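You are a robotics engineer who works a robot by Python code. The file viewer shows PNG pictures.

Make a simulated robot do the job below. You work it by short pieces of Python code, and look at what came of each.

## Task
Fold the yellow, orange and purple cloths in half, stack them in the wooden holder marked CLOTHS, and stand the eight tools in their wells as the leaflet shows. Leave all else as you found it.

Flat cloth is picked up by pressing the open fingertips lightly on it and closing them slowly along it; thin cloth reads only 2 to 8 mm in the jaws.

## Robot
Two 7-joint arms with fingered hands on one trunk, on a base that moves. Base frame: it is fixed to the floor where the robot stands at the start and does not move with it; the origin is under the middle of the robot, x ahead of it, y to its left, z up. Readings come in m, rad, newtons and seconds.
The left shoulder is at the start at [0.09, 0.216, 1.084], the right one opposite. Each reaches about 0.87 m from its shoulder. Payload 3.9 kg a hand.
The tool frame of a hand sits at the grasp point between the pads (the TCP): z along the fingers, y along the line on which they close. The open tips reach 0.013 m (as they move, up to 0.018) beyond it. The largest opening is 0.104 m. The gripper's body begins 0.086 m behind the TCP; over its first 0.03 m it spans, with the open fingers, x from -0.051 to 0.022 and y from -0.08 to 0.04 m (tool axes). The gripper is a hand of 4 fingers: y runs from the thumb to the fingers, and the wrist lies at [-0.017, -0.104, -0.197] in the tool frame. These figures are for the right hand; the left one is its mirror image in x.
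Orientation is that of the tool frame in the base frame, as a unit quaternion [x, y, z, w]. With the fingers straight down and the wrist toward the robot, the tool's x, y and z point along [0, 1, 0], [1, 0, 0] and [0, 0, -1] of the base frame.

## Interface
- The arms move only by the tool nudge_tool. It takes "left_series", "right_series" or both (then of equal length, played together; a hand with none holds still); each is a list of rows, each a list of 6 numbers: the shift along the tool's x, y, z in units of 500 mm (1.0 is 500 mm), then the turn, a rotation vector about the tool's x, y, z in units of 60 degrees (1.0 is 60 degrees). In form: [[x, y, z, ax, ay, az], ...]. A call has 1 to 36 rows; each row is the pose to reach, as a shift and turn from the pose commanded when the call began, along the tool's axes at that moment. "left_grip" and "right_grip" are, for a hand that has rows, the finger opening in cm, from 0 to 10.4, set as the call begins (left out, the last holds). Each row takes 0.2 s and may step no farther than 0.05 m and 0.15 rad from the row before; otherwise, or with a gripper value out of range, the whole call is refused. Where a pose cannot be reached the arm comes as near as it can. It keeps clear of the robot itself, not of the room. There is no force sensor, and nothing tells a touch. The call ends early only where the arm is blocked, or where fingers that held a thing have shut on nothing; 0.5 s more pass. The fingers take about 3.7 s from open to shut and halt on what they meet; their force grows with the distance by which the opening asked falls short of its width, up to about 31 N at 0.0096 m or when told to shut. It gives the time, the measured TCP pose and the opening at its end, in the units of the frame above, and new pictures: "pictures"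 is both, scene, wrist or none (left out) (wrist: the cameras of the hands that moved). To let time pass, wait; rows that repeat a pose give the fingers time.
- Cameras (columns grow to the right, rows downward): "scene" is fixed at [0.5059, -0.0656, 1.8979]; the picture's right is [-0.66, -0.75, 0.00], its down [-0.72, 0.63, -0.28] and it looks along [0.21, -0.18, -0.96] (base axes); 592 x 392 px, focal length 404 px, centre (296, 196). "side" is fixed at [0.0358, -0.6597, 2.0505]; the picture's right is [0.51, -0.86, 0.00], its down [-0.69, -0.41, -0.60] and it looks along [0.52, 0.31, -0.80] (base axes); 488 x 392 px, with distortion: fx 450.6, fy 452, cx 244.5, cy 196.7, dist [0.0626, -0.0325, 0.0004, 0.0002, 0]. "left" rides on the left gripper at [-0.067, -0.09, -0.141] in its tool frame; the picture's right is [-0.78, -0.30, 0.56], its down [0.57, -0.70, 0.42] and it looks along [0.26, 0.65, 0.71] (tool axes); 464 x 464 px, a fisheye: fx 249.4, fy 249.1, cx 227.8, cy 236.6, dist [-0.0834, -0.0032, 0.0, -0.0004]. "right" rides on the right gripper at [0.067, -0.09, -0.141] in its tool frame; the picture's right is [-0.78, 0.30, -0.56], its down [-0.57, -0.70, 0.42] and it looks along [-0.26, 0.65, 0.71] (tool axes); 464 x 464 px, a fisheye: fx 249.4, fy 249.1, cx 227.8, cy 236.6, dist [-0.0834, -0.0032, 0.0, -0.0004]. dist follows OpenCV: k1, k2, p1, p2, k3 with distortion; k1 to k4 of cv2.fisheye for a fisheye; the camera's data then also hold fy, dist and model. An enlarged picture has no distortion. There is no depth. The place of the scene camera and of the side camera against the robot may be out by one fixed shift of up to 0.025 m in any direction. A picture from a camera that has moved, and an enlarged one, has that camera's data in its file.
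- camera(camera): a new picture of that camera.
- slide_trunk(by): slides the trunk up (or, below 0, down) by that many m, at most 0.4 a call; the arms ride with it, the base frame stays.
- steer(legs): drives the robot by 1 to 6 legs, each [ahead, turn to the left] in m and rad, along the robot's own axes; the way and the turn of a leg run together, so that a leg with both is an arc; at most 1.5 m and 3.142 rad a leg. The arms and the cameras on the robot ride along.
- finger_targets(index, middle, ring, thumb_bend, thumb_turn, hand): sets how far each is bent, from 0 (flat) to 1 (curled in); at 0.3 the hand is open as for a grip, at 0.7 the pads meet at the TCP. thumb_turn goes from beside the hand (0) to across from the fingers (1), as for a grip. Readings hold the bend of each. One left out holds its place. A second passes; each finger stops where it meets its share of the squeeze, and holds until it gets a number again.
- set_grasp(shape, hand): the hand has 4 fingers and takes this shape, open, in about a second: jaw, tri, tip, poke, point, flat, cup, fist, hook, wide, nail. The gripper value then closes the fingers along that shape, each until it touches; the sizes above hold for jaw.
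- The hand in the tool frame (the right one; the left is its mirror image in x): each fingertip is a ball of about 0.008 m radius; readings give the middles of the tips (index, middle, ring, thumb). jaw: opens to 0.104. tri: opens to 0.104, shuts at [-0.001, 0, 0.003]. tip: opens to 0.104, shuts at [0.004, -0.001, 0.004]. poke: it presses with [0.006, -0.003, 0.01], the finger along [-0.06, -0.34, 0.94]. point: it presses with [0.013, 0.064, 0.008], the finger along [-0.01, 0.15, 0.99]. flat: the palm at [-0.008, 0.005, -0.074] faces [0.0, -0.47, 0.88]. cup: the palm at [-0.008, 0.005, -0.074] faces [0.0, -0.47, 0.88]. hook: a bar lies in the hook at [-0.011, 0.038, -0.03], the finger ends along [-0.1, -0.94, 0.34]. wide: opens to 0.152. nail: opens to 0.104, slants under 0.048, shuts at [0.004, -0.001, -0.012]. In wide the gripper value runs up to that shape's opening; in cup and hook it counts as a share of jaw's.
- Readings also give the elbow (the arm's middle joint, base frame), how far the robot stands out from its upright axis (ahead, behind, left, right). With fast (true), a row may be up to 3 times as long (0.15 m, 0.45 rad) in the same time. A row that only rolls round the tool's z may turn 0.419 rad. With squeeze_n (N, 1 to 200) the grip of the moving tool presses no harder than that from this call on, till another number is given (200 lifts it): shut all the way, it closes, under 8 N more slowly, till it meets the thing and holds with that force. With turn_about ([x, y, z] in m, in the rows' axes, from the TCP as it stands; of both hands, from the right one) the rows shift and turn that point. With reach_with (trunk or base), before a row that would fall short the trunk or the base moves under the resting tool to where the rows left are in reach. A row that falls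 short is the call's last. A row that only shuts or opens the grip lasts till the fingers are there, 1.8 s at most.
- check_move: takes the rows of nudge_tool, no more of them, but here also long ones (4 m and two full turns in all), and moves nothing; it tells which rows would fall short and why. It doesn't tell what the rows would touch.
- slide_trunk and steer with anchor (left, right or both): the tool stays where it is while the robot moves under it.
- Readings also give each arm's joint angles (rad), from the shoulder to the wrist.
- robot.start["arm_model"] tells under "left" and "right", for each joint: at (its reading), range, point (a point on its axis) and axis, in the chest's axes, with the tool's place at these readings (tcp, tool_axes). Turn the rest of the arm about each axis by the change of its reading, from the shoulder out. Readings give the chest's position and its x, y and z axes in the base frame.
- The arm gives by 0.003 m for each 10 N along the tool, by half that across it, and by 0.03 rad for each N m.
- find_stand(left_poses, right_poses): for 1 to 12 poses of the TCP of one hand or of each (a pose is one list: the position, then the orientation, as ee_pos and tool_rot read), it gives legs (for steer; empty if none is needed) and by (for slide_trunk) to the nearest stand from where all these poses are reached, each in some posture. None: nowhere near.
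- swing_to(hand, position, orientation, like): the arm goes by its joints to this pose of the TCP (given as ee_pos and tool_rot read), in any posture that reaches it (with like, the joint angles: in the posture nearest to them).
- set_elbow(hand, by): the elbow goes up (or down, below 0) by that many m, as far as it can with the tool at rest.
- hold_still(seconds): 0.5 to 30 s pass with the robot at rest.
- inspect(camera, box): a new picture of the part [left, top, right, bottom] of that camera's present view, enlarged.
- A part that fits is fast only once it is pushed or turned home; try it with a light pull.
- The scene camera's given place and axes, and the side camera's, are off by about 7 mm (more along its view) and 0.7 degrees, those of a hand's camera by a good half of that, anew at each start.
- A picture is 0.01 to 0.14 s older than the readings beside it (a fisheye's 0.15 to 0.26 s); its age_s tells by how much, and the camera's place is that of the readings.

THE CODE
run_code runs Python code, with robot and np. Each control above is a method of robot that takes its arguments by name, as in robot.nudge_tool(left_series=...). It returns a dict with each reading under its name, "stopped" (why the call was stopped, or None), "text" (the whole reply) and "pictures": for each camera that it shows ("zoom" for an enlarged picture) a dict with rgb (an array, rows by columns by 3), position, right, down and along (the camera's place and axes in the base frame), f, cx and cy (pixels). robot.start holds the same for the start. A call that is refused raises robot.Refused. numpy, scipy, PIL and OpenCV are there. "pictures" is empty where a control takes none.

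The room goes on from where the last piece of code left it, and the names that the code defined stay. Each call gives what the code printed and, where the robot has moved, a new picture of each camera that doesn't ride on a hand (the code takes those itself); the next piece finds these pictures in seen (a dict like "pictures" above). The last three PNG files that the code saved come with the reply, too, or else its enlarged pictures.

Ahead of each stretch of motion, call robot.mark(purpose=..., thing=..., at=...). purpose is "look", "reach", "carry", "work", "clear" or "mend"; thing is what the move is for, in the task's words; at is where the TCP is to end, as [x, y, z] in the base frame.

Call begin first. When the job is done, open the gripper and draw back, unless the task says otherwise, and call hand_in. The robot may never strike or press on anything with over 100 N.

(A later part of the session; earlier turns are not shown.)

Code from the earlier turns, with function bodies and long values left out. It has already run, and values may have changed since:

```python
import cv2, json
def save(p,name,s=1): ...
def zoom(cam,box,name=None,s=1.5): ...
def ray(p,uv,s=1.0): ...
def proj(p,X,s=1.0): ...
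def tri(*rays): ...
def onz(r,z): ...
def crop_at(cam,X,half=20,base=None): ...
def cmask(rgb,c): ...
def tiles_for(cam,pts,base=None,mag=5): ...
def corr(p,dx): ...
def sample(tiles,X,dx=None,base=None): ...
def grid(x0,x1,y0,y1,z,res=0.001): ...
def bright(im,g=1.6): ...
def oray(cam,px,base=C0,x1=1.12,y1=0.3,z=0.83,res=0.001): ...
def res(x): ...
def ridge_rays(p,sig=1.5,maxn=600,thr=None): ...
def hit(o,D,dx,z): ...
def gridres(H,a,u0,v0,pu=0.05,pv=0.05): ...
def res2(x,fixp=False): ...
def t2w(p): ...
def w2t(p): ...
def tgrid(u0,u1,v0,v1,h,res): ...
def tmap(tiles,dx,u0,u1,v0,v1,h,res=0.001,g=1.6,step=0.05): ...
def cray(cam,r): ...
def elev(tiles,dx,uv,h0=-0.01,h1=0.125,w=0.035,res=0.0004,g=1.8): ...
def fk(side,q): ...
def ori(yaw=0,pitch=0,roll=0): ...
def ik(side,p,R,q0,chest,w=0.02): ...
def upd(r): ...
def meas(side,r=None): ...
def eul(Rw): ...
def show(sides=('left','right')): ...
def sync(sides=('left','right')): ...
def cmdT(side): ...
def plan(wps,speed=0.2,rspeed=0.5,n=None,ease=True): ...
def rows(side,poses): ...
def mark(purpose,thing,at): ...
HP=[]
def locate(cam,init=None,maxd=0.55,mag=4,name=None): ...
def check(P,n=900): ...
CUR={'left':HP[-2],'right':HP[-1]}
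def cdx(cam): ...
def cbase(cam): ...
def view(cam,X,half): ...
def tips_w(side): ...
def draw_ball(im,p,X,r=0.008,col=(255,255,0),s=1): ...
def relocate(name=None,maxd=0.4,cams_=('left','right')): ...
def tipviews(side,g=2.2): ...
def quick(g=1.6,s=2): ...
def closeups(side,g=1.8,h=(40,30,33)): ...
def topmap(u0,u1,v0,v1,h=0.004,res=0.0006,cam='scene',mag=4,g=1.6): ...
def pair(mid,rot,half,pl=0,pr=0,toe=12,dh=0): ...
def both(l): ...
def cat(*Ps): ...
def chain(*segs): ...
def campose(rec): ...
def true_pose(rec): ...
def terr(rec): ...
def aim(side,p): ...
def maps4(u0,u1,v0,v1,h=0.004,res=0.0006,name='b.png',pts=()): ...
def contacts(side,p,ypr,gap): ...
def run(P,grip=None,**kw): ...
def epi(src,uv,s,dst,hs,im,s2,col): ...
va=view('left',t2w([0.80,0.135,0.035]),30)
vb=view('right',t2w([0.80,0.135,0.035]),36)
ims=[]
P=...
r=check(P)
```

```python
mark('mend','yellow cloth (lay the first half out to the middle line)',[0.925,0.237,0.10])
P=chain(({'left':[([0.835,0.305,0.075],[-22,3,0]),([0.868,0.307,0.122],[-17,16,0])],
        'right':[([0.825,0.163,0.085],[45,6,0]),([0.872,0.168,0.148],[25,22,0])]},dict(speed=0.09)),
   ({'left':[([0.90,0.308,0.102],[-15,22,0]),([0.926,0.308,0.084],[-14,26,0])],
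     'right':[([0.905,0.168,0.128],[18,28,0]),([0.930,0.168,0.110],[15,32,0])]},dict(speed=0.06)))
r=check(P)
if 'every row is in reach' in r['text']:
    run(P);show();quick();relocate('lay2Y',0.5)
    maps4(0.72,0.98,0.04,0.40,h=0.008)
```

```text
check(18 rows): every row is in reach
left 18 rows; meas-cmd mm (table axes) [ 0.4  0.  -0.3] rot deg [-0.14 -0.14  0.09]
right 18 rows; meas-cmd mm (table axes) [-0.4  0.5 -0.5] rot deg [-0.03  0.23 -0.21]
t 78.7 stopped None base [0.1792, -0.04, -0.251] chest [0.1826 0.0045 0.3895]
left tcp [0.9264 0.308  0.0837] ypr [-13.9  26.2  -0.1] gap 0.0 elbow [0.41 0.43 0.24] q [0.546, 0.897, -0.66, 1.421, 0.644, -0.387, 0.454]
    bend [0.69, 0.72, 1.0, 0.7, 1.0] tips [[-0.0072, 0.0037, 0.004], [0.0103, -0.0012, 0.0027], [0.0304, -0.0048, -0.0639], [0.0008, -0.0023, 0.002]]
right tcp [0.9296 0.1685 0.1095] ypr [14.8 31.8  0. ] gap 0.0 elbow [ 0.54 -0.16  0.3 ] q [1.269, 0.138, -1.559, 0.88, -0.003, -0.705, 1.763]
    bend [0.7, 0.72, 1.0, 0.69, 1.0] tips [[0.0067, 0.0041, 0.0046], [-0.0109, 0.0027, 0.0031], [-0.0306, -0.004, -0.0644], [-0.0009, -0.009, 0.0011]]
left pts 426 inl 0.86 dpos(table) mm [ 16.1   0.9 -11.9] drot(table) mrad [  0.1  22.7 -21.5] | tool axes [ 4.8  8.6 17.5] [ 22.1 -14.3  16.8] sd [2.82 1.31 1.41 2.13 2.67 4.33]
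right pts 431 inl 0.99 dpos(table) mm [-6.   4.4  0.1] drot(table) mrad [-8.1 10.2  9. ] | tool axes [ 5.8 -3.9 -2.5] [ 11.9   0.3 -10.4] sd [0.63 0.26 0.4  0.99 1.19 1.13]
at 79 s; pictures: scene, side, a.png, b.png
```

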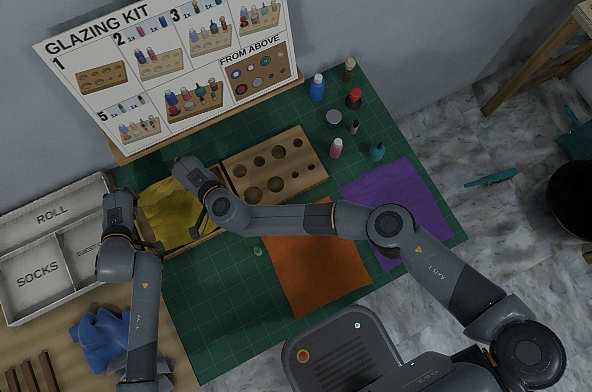

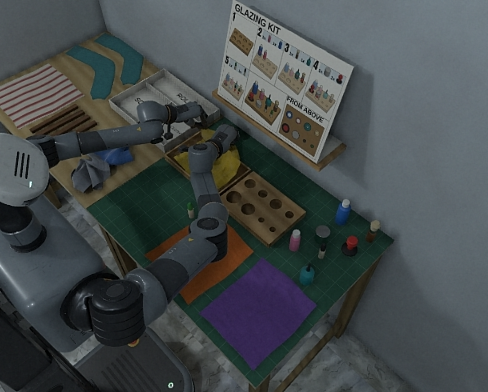

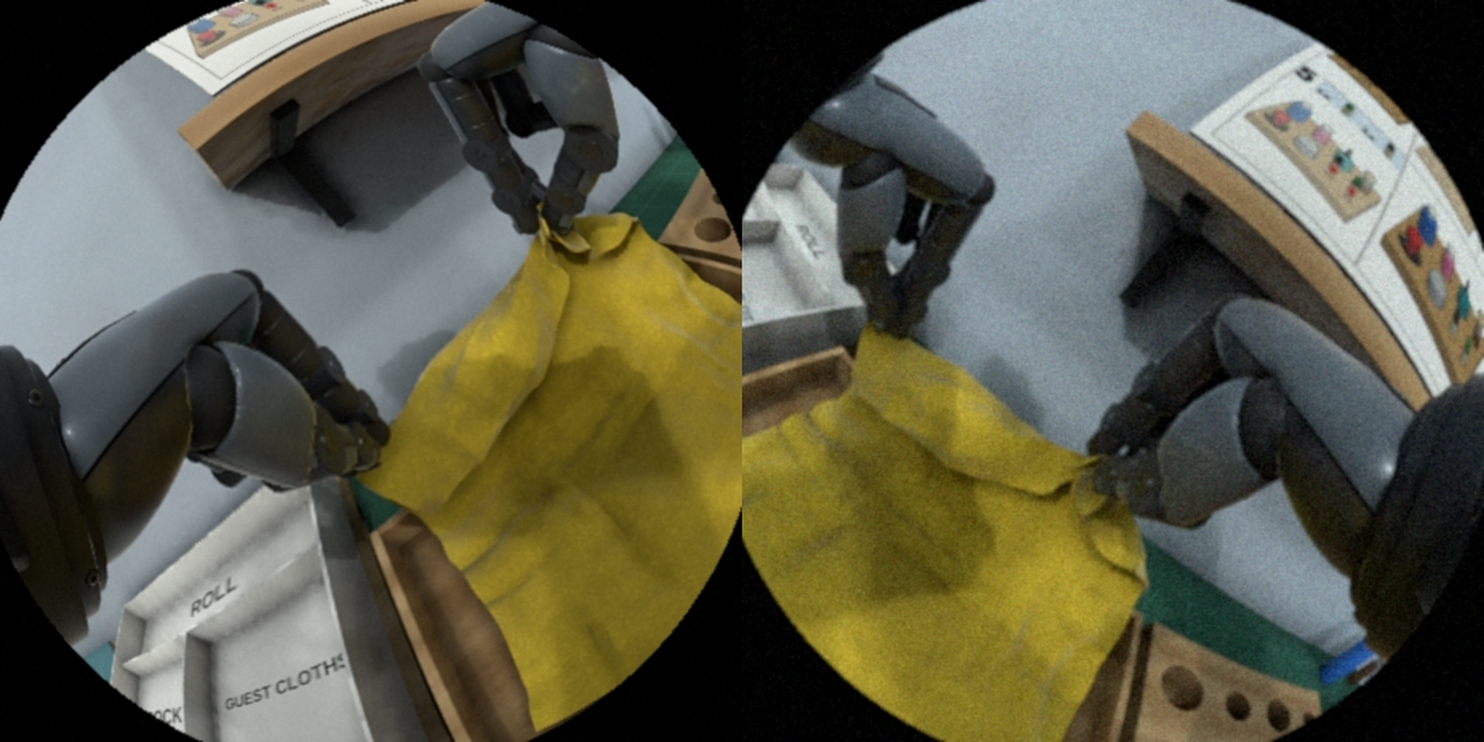

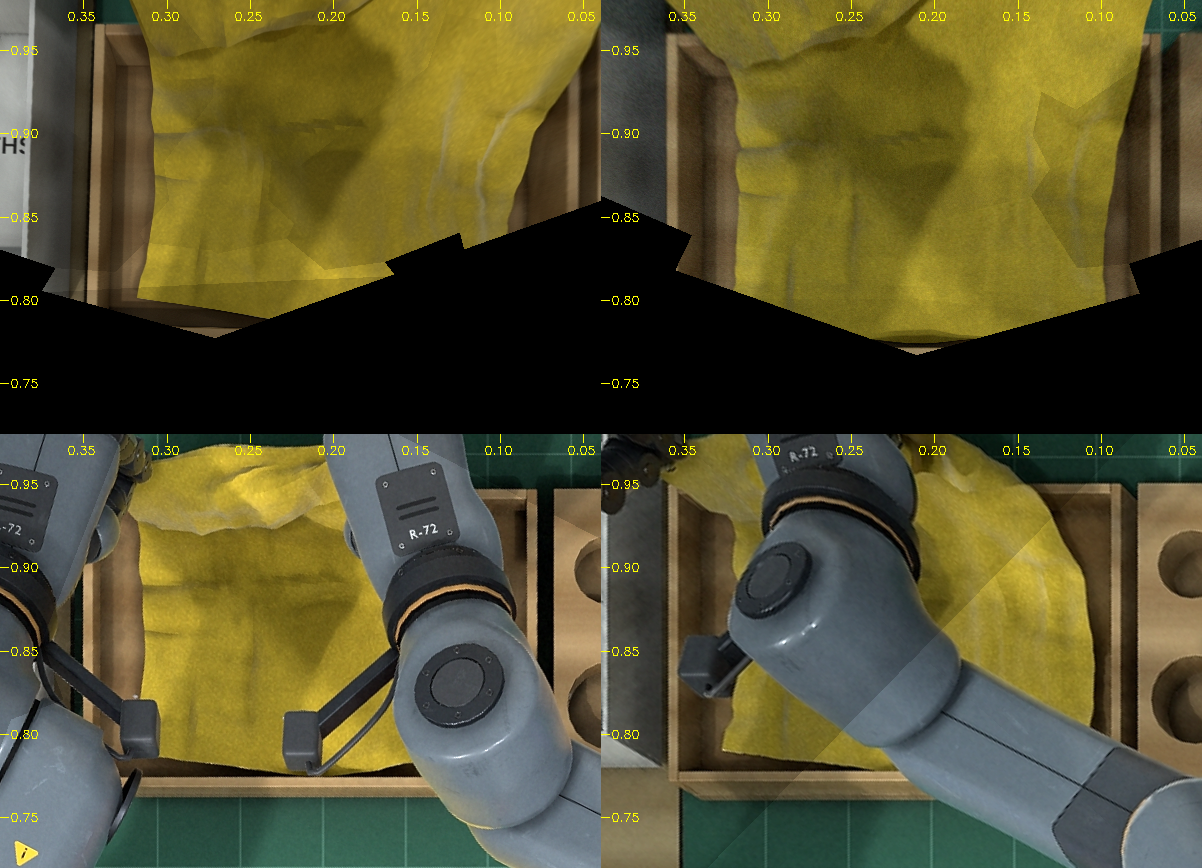

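```python
CUR['left']=[r_ for r_ in HP if r_['cam']=='left' and r_.get('name')=='foldY2'][0]
mark('work','yellow cloth (fold in half)',[0.827,0.234,0.052])
P=plan({'left':[([0.888,0.307,0.080],[-16,12,0]),([0.852,0.305,0.066],[-20,-3,0]),([0.835,0.303,0.052],[-22,-10,0])],
        'right':[([0.880,0.166,0.099],[28,18,0]),([0.838,0.162,0.074],[44,5,0]),([0.817,0.159,0.052],[52,-2,0])]},speed=0.06)
r=check(P)
if 'every row is in reach' in r['text']:
    run(P);show();quick();relocate('fold2Y',0.45)
    maps4(0.72,0.98,0.04,0.40,h=0.012)
```

```text
check(14 rows): every row is in reach
left 14 rows; meas-cmd mm (table axes) [ 0.3  0.1 -0.3] rot deg [-0.3  -0.15  0.17]
right 14 rows; meas-cmd mm (table axes) [-0.   0.5  0.3] rot deg [-0.15  0.06 -0.21]
t 81.8 stopped None base [0.1792, -0.04, -0.251] chest [0.1827 0.0044 0.3881]
left tcp [0.8353 0.3031 0.0517] ypr [-21.9  -9.7  -0.2] gap 0.0 elbow [0.44 0.44 0.3 ] q [0.784, 1.038, -0.88, 1.501, 1.19, -0.99, 0.183]
    bend [0.69, 0.72, 1.0, 0.7, 1.0] tips [[-0.0072, 0.0037, 0.004], [0.0103, -0.0012, 0.0027], [0.0304, -0.0048, -0.0639], [0.0008, -0.0023, 0.002]]
right tcp [0.817  0.1595 0.0523] ypr [51.8 -2.2 -0. ] gap 0.0 elbow [ 0.56 -0.18  0.39] q [1.555, 0.272, -1.773, 1.168, 1.473, -0.527, 0.456]
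    bend [0.7, 0.71, 1.0, 0.69, 1.0] tips [[0.0067, 0.0041, 0.0046], [-0.0109, 0.002, 0.0042], [-0.0306, -0.004, -0.0644], [-0.0018, -0.0083, 0.0016]]
left pts 4586 inl 0.98 dpos(table) mm [-1.1  2.  -3.7] drot(table) mrad [12.   9.9 -0.1] | tool axes [ 1.5 -1.2  4. ] [13.7  7.3 -1.3] sd [0.03 0.03 0.03 0.11 0.1  0.06]
right pts 4198 inl 0.99 dpos(table) mm [-6.9 -0.7  2.4] drot(table) mrad [-2.7 10.  10.2] | tool axes [ 5.  -4.9 -2.2] [  8.3   5.8 -10.4] sd [0.03 0.02 0.02 0.09 0.1  0.06]
at 82 s; pictures: scene, side, a.png, b.png
```

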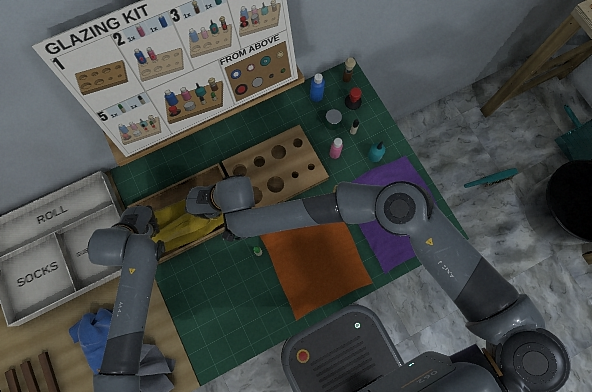

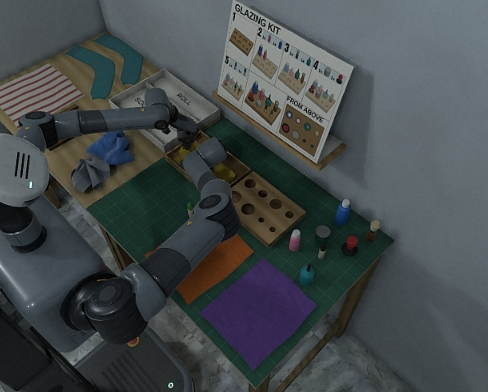

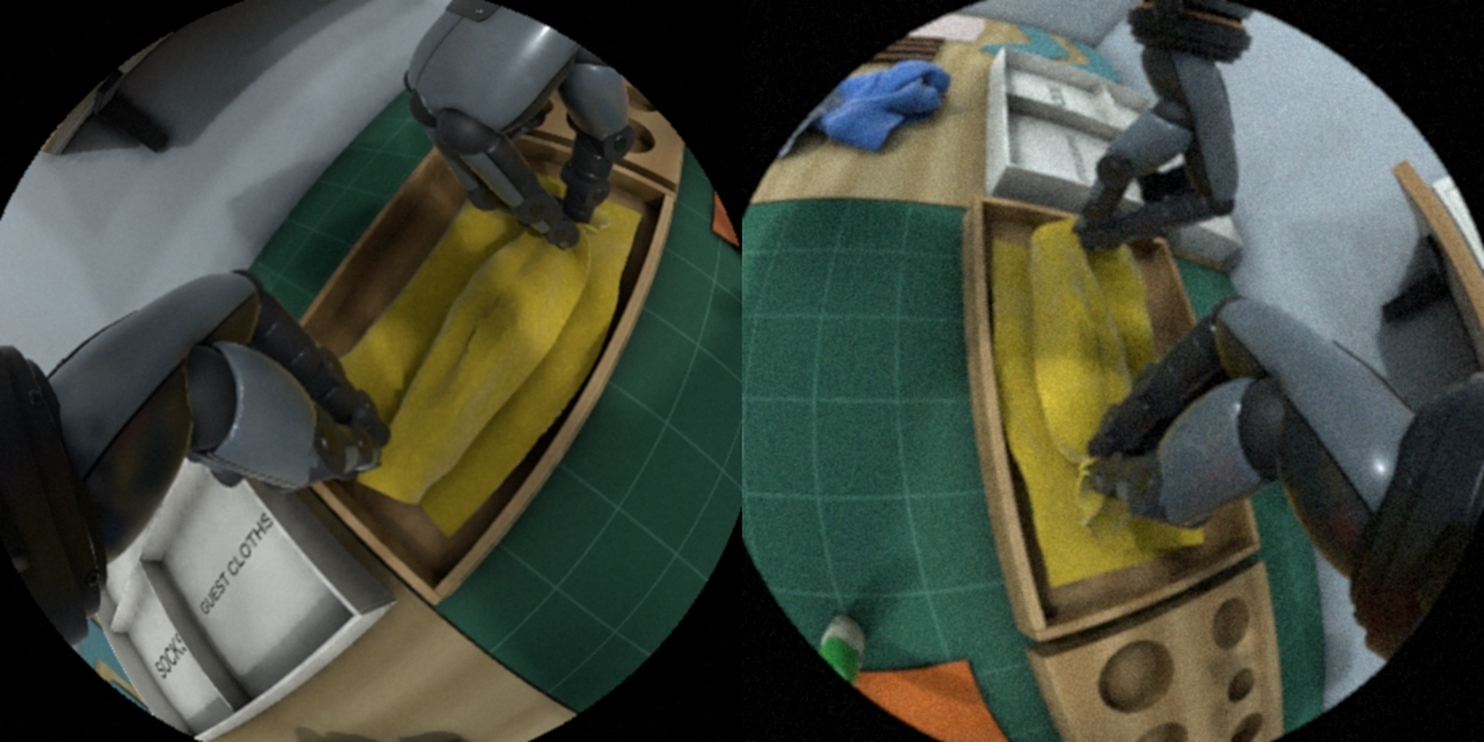

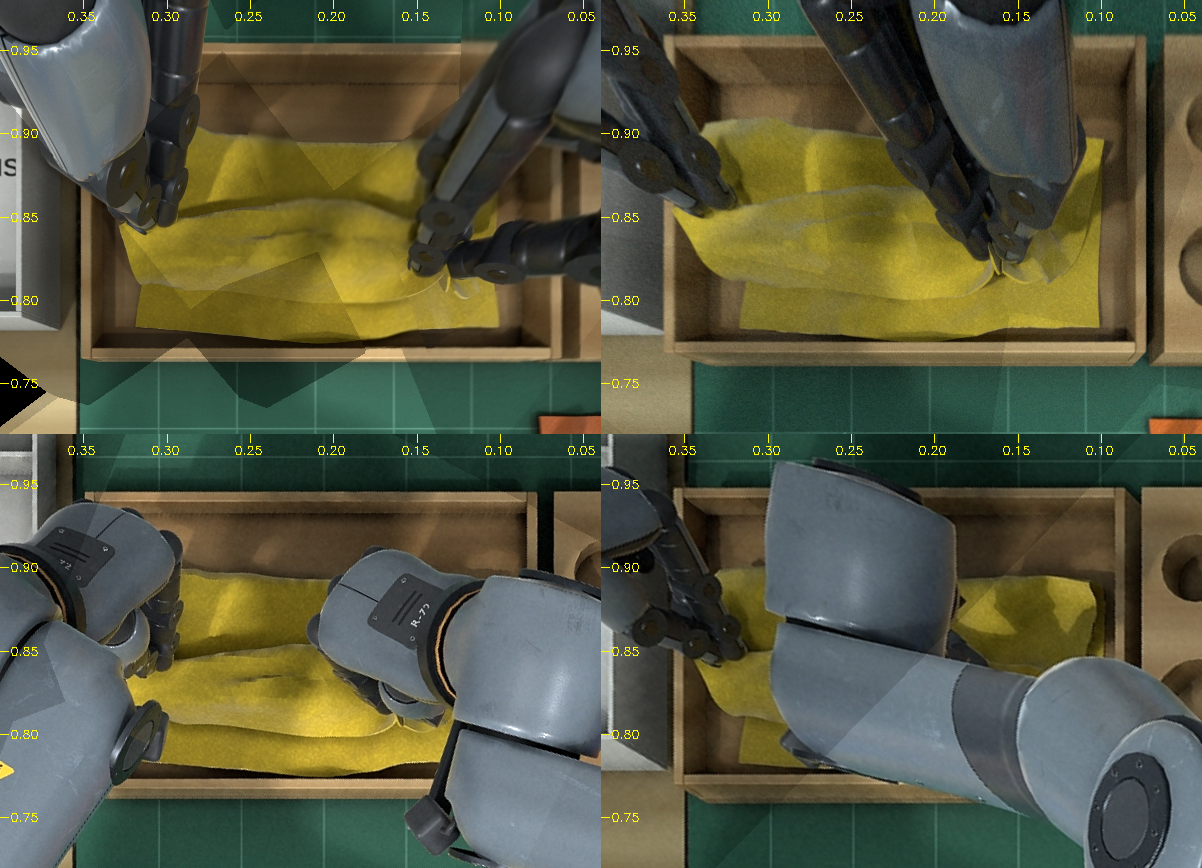

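```python
tl=aim('left',[0.829,0.302,0.0222]);tr=aim('right',[0.806,0.156,0.0205])
mark('work','yellow cloth (set the top half down and smooth it)',(tl+tr)/2)
P=plan({'left':[([0.828,0.303,0.04],[-16,-6,0]),(tl,[-12,1,0])],'right':[([0.808,0.158,0.04],[48,-1,0]),(tr,[45,1,0])]},speed=0.04)
r=check(P)
if 'every row is in reach' in r['text']:
    run(P);show();relocate('fold3Y',0.4)
    for s_ in('left','right'): print(s_,'true',w2t(true_pose(CUR[s_])[0]))
    quick();maps4(0.72,0.98,0.04,0.40,h=0.012)
```

```text
check(5 rows): every row is in reach
left 5 rows; meas-cmd mm (table axes) [-0.1  0.1 -0. ] rot deg [-0.1   0.16  0.11]
right 5 rows; meas-cmd mm (table axes) [-0.8  0.6  0.2] rot deg [-0.16  0.09 -0.24]
t 83.3 stopped None base [0.1792, -0.04, -0.251] chest [0.1825 0.0045 0.3882]
left tcp [0.8291 0.3025 0.0234] ypr [-11.9   0.9  -0.1] gap 0.0 elbow [0.4  0.46 0.28] q [0.597, 1.084, -0.873, 1.641, 0.843, -0.756, 0.565]
    bend [0.69, 0.72, 1.0, 0.7, 1.0] tips [[-0.0072, 0.0037, 0.004], [0.0103, -0.0012, 0.0027], [0.0304, -0.0048, -0.0639], [0.0008, -0.0023, 0.002]]
right tcp [0.8065 0.1563 0.0253] ypr [44.8  0.8 -0.1] gap 0.0 elbow [ 0.56 -0.19  0.38] q [1.517, 0.302, -1.873, 1.26, 1.082, -0.45, 0.942]
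    bend [0.7, 0.71, 1.0, 0.69, 1.0] tips [[0.0067, 0.0041, 0.0046], [-0.0109, 0.002, 0.0042], [-0.0306, -0.004, -0.0644], [-0.0018, -0.0083, 0.0016]]
left pts 4436 inl 0.97 dpos(table) mm [-0.7  1.8 -3.3] drot(table) mrad [16.2 14.8  0.4] | tool axes [ 1.6 -1.1  3.3] [17.8 12.8 -0.3] sd [0.02 0.02 0.02 0.11 0.08 0.07]
right pts 4045 inl 1.00 dpos(table) mm [-6.9 -0.2  3.8] drot(table) mrad [-13.4  10.5  19. ] | tool axes [ 4.7 -5.  -3.9] [ 16.9  -1.9 -19.1] sd [0.02 0.02 0.02 0.09 0.08 0.08]
left true [0.8288 0.3028 0.0231]
right true [0.8054 0.1551 0.0221]
at 83 s; pictures: scene, side, a.png, b.png
```

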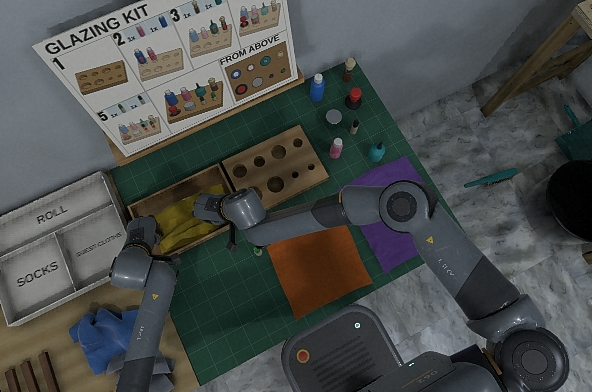

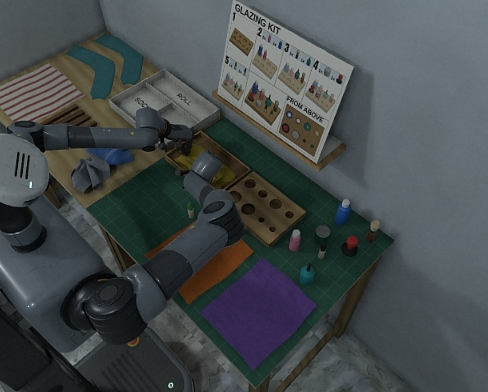

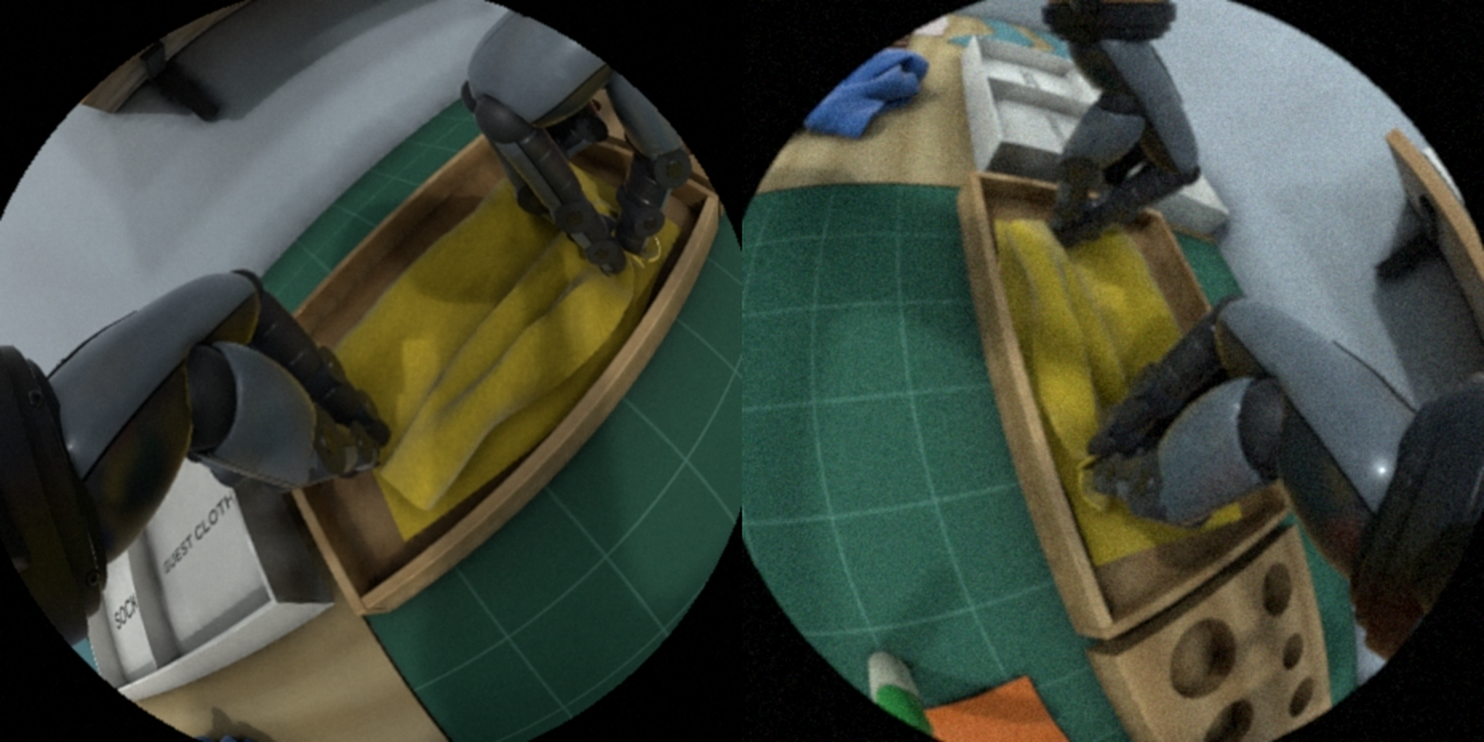

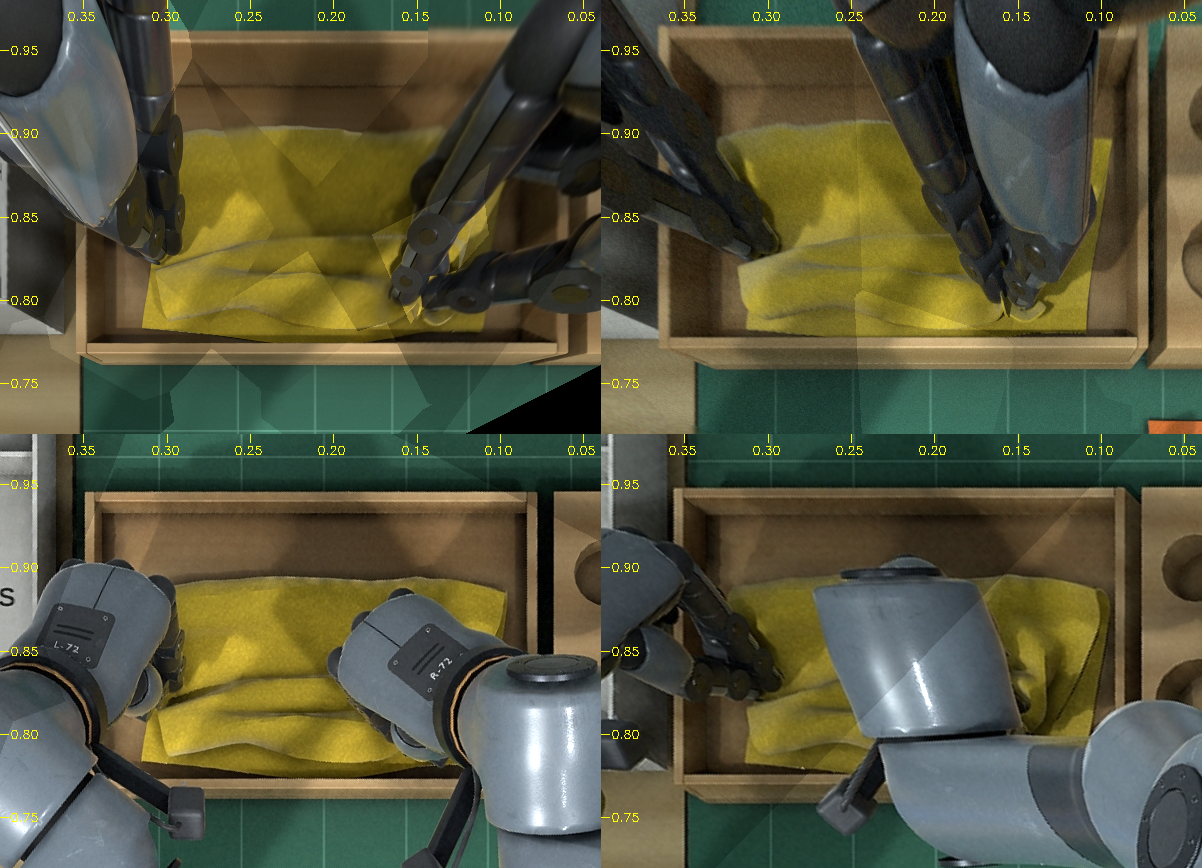

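```python
mark('work','yellow cloth (let go and smooth it)',(cmdT('left')[0]+cmdT('right')[0])/2)
pl,el=cmdT('left');pr,er=cmdT('right')
P=plan({'left':[(pl+[0.001,0,-0.0015],el)],'right':[(pr+[0.002,-0.003,-0.002],er)]},n=10,ease=False)
run(P,grip={'left':6.0,'right':5.0});show();relocate('relY',0.4)
quick();maps4(0.72,0.98,0.04,0.40,h=0.012)
```

```text
left 10 rows; meas-cmd mm (table axes) [0.3 0.2 0.7] rot deg [-0.17 -0.08 -0.05]
right 10 rows; meas-cmd mm (table axes) [-0.7  0.5  1.4] rot deg [-0.24  0.23 -0.14]
t 86.3 stopped None base [0.1792, -0.04, -0.251] chest [0.1823 0.0044 0.3882]
left tcp [0.8305 0.3026 0.0226] ypr [-12.    1.1  -0.2] gap 0.0593 elbow [0.4  0.46 0.28] q [0.6, 1.079, -0.874, 1.632, 0.845, -0.75, 0.56]
    bend [0.47, 0.47, 0.95, 0.48, 1.0] tips [[-0.0104, 0.0379, 0.0047], [0.011, 0.0385, 0.0044], [0.0296, -0.0073, -0.0545], [0.0003, -0.0388, 0.001]]
right tcp [0.8086 0.1532 0.0245] ypr [44.9  0.7 -0. ] gap 0.0504 elbow [ 0.56 -0.19  0.38] q [1.517, 0.304, -1.874, 1.255, 1.1, -0.443, 0.922]
    bend [0.51, 0.51, 0.95, 0.51, 1.0] tips [[0.0095, 0.0329, 0.0041], [-0.0109, 0.0329, 0.0037], [-0.0303, -0.0074, -0.0536], [0.0012, -0.034, 0.0027]]
left pts 4269 inl 0.98 dpos(table) mm [-1.1  1.9 -4.4] drot(table) mrad [12.3 10.5  0.7] | tool axes [ 1.6 -1.6  4.3] [12.8  9.8 -0.5] sd [0.02 0.03 0.02 0.13 0.08 0.08]
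right pts 3917 inl 1.00 dpos(table) mm [-8.   1.4  2.3] drot(table) mrad [-7.9  9.8 12.6] | tool axes [ 6.6 -4.6 -2.4] [ 12.5   1.5 -12.5] sd [0.02 0.03 0.02 0.12 0.09 0.08]
at 86 s; pictures: scene, side, a.png, b.png
```

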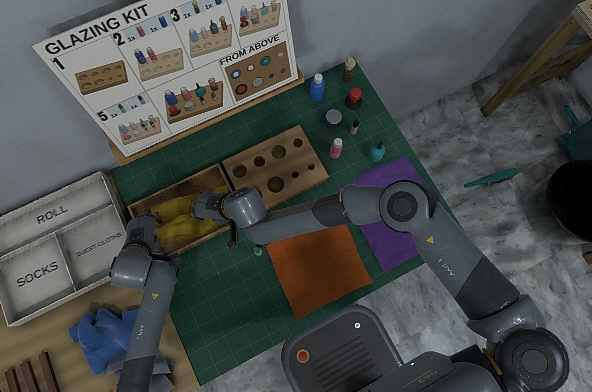

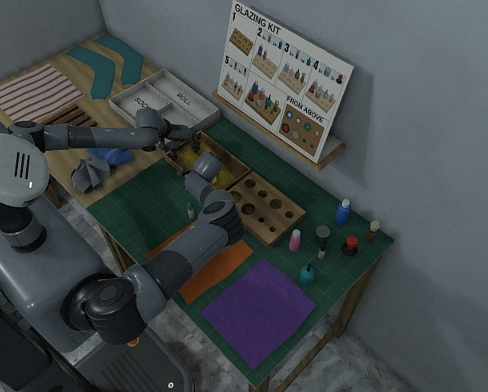

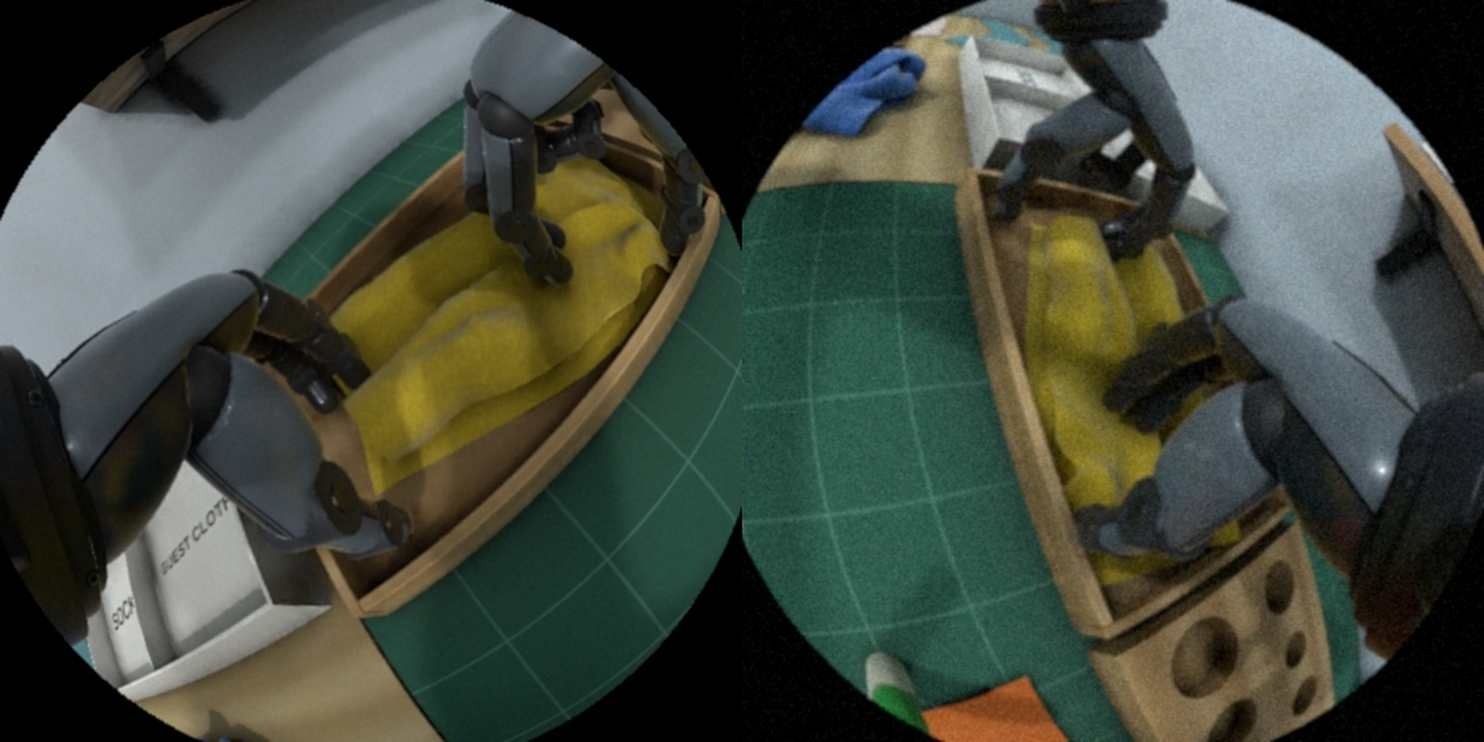

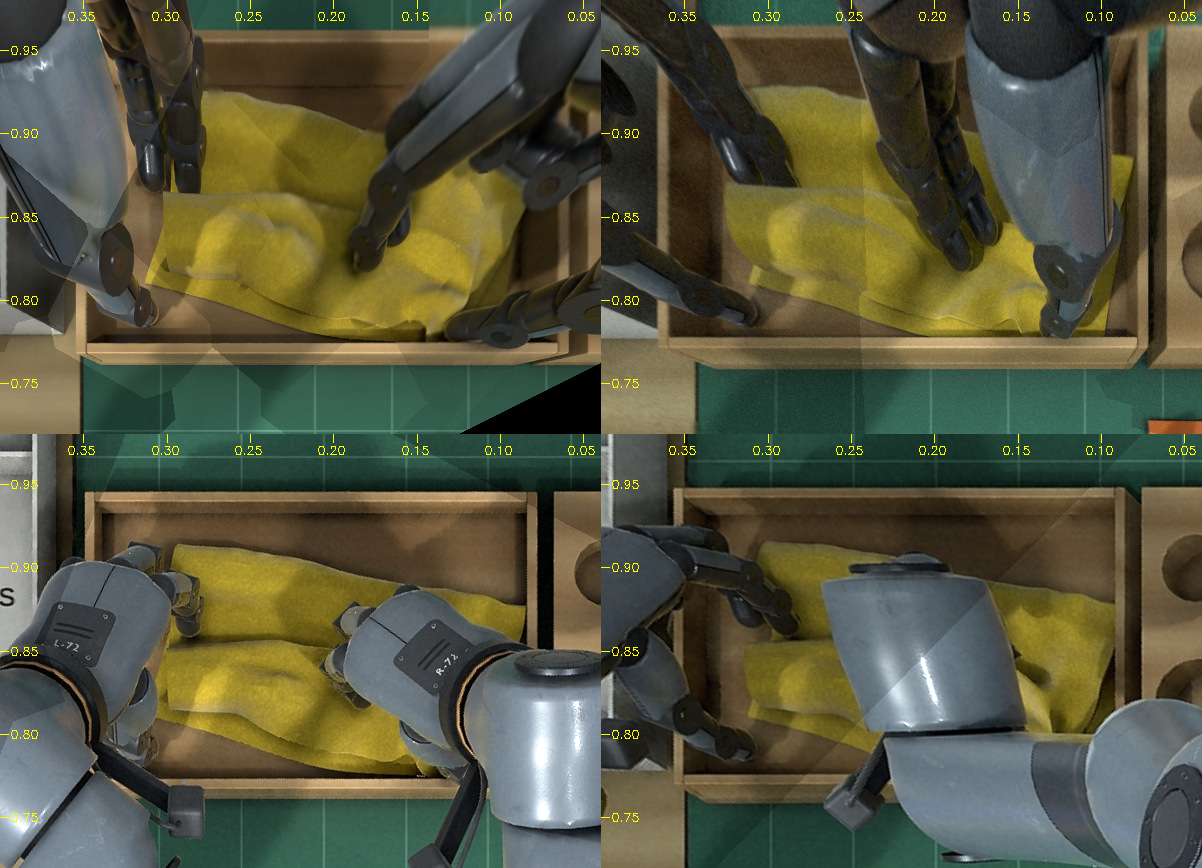

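```python
mark('clear','yellow cloth',[0.82,0.228,0.085])
pl,el=cmdT('left');pr,er=cmdT('right')
P=plan({'left':[(pl+[0,0,0.025],el),(pl+[0.0,0.005,0.06],[-12,5,0])],'right':[(pr+[0,0,0.025],er),(pr+[0.005,-0.02,0.06],[20,5,0])]},speed=0.09)
run(P);show();relocate('clearY',0.45)
quick();maps4(0.72,0.98,0.04,0.40,h=0.012)
vl=view('left',t2w([0.84,0.16,0.015]),50);vr=view('right',t2w([0.85,0.26,0.015]),50);vs=view('side',t2w([0.85,0.2,0.015]),33)
save(np.hstack([np.pad(bright(v['rgb']),((0,464-v['rgb'].shape[0]),(0,0),(0,0))) for v in(vl,vr,vs)]),'c.png')
```

```text
left 8 rows; meas-cmd mm (table axes) [0.1 0.6 0.4] rot deg [0.02 0.   0.01]
right 8 rows; meas-cmd mm (table axes) [-0.5  0.3 -0. ] rot deg [ 0.06  0.15 -0.27]
t 88.4 stopped None base [0.1792, -0.04, -0.251] chest [0.1828 0.0043 0.3887]
left tcp [0.8304 0.308  0.0823] ypr [-12.   5.   0.] gap 0.0593 elbow [0.39 0.47 0.31] q [0.583, 1.187, -0.796, 1.763, 0.866, -0.766, 0.593]
    bend [0.47, 0.47, 0.95, 0.48, 1.0] tips [[-0.0104, 0.0379, 0.0047], [0.011, 0.0385, 0.0044], [0.0296, -0.0073, -0.0545], [0.0003, -0.0388, 0.001]]
right tcp [0.8138 0.133  0.0831] ypr [19.7  4.9  0.1] gap 0.0512 elbow [ 0.56 -0.22  0.39] q [1.532, 0.419, -1.775, 1.473, 0.757, -0.826, 1.529]
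    bend [0.51, 0.51, 0.95, 0.5, 1.0] tips [[0.0095, 0.0329, 0.0041], [-0.0109, 0.0329, 0.0037], [-0.0303, -0.0074, -0.0536], [-0.0003, -0.0342, 0.0028]]
left pts 3673 inl 0.95 dpos(table) mm [-0.3  1.1 -4.9] drot(table) mrad [15.5 12.4  1.5] | tool axes [ 1.  -1.   4.8] [15.4 12.6 -0.4] sd [0.03 0.03 0.03 0.11 0.1  0.06]
right pts 3592 inl 0.98 dpos(table) mm [-6.3  1.8  1.6] drot(table) mrad [-6.2  9.1 15.8] | tool axes [ 3.8 -5.1 -2.1] [ 10.7  -1.4 -16. ] sd [0.03 0.03 0.03 0.12 0.1  0.06]
at 88 s; pictures: scene, side, a.png, b.png, c.png
```

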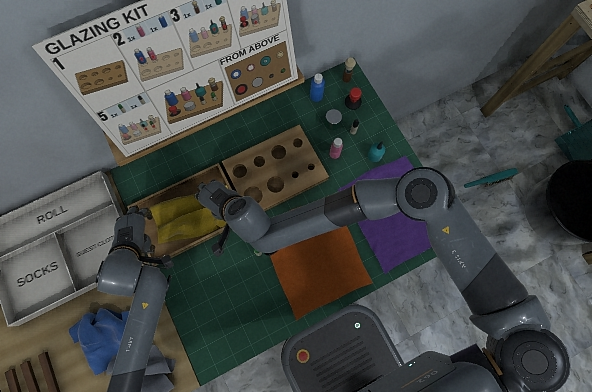

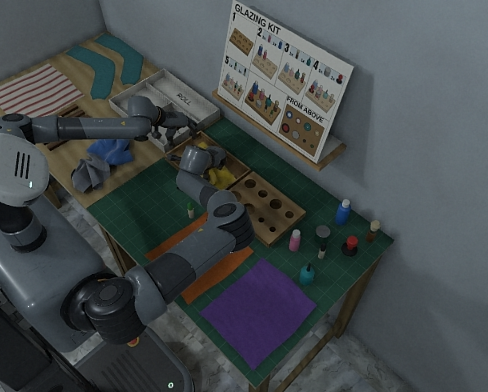

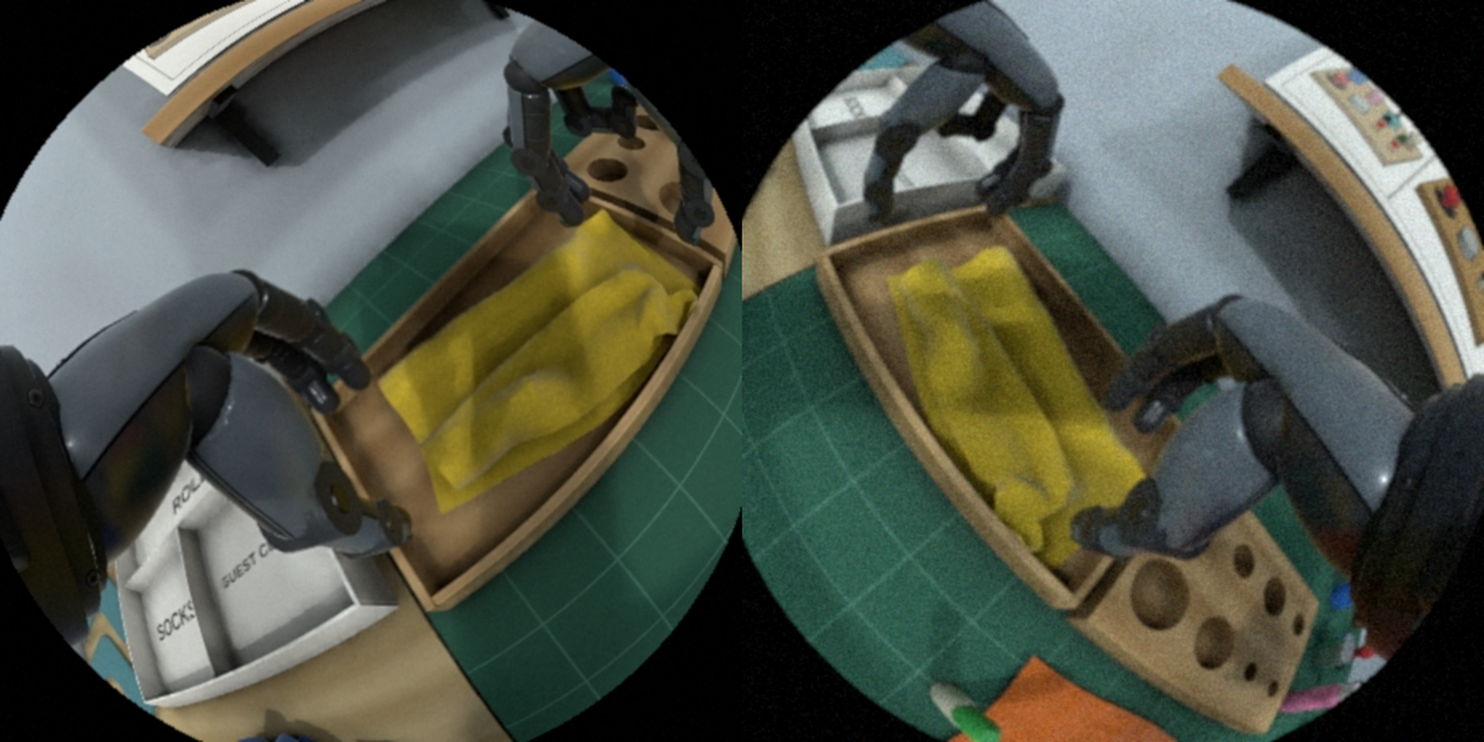

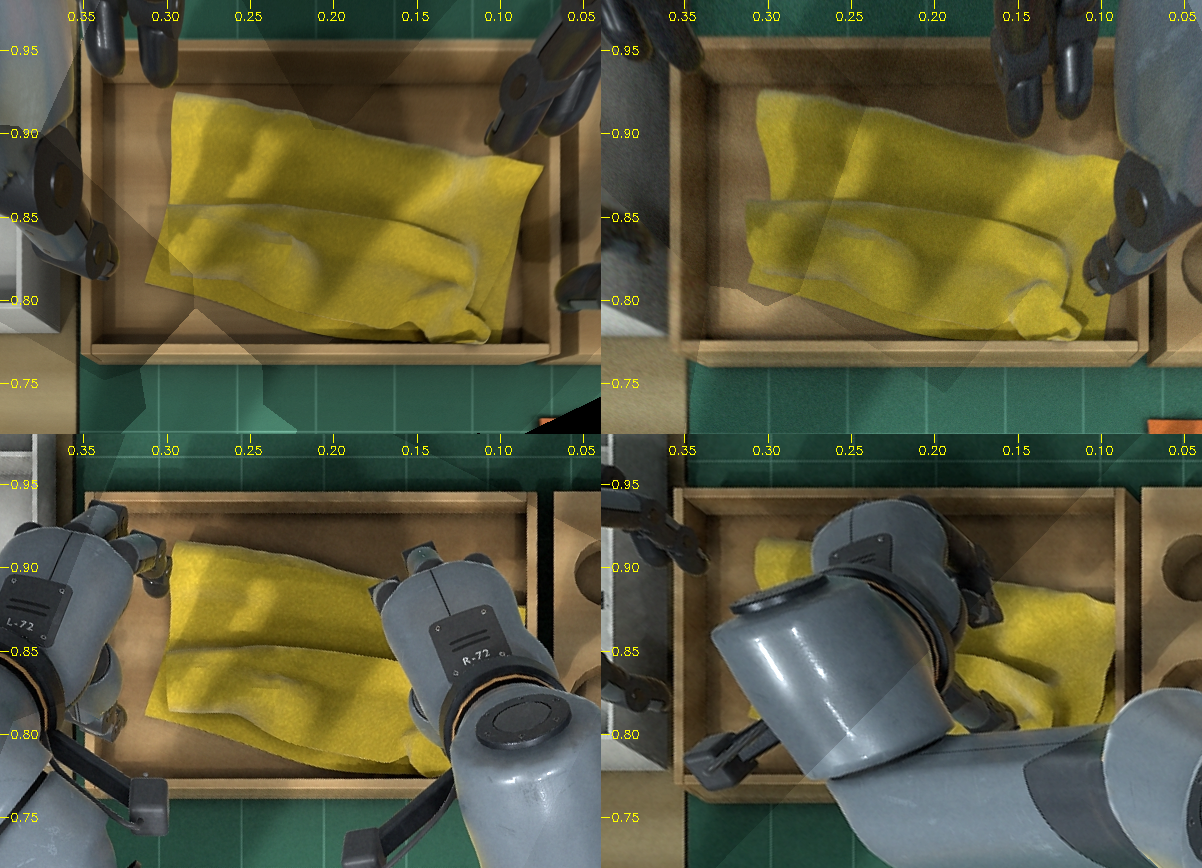

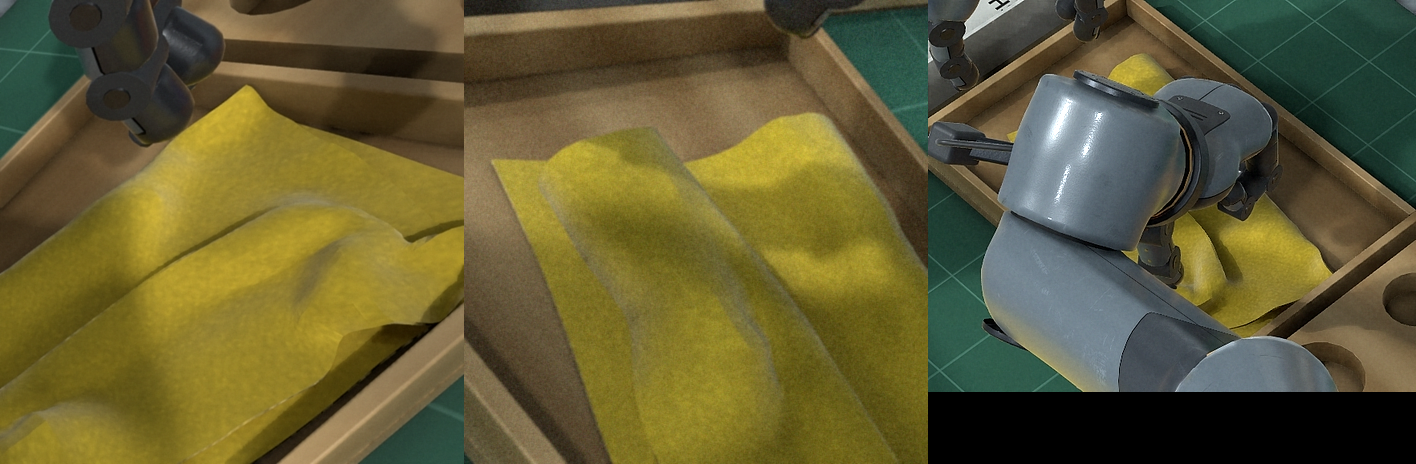

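```python
tl=aim('left',[0.888,0.274,0.0207]);tr=aim('right',[0.863,0.116,0.0188])
mark('mend','yellow cloth (take it by the fold to lay it flat)',(tl+tr)/2)
P=plan({'left':[(tl+[0,0.003,0.045],[-19,3,0]),(tl+[0,0,0.02],[-20,2,0]),(tl,[-20,2,0])],'right':[(tr+[0,0.002,0.047],[5,3,0]),(tr+[0,0,0.02],[3,2,0]),(tr,[3,2,0])]},speed=0.06)
r=check(P)
if 'every row is in reach' in r['text']:
    run(P,grip=3.9);show()
    bk=dict(CUR);relocate('loopY',0.45)
    for s_ in('left','right'): print(s_,'true',w2t(true_pose(CUR[s_])[0]))
    quick();save(np.vstack([closeups('left',h=(45,40,33)),closeups('right',h=(45,40,33))]),'b.png')
```

```text
check(12 rows): every row is in reach
left 12 rows; meas-cmd mm (table axes) [ 0.1 -0.2  3.3] rot deg [-0.   -0.6   0.05]
right 12 rows; meas-cmd mm (table axes) [-0.5 -0.7  1.1] rot deg [ 0.06 -0.11 -0.09]
t 91.9 stopped None base [0.1792, -0.04, -0.251] chest [0.1813 0.0043 0.3887]
left tcp [0.8879 0.2736 0.0253] ypr [-20.    2.6   0.2] gap 0.0395 elbow [0.45 0.42 0.28] q [0.773, 0.909, -0.92, 1.363, 1.028, -0.714, 0.253]
    bend [0.55, 0.55, 0.95, 0.54, 1.0] tips [[-0.0089, 0.0274, 0.0041], [0.0109, 0.026, 0.0034], [0.0296, -0.0073, -0.0545], [-0.0007, -0.0283, 0.0031]]
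right tcp [0.8638 0.1167 0.0246] ypr [2.9 2.1 0.1] gap 0.0395 elbow [ 0.55 -0.16  0.35] q [1.438, 0.183, -1.798, 1.047, 0.876, -0.871, 1.573]
    bend [0.55, 0.55, 0.95, 0.55, 1.0] tips [[0.0091, 0.0269, 0.0043], [-0.0106, 0.0268, 0.0039], [-0.0303, -0.0074, -0.0536], [0.0004, -0.0288, 0.0034]]
left pts 2889 inl 0.91 dpos(table) mm [-0.8  2.3 -4.9] drot(table) mrad [12.5  9.4  0.3] | tool axes [ 1.9 -1.8  4.8] [13.1  8.6  0.1] sd [0.04 0.03 0.03 0.15 0.17 0.09]
right pts 3253 inl 0.99 dpos(table) mm [-5.6  5.2  1.8] drot(table) mrad [-3.2 13.2 12.2] | tool axes [ 5.5 -5.3 -2. ] [ 13.3  -2.1 -12.3] sd [0.04 0.03 0.03 0.16 0.12 0.08]
left true [0.8874 0.2737 0.0236]
right true [0.8613 0.116  0.02  ]
at 92 s; pictures: scene, side, a.png, b.png
```

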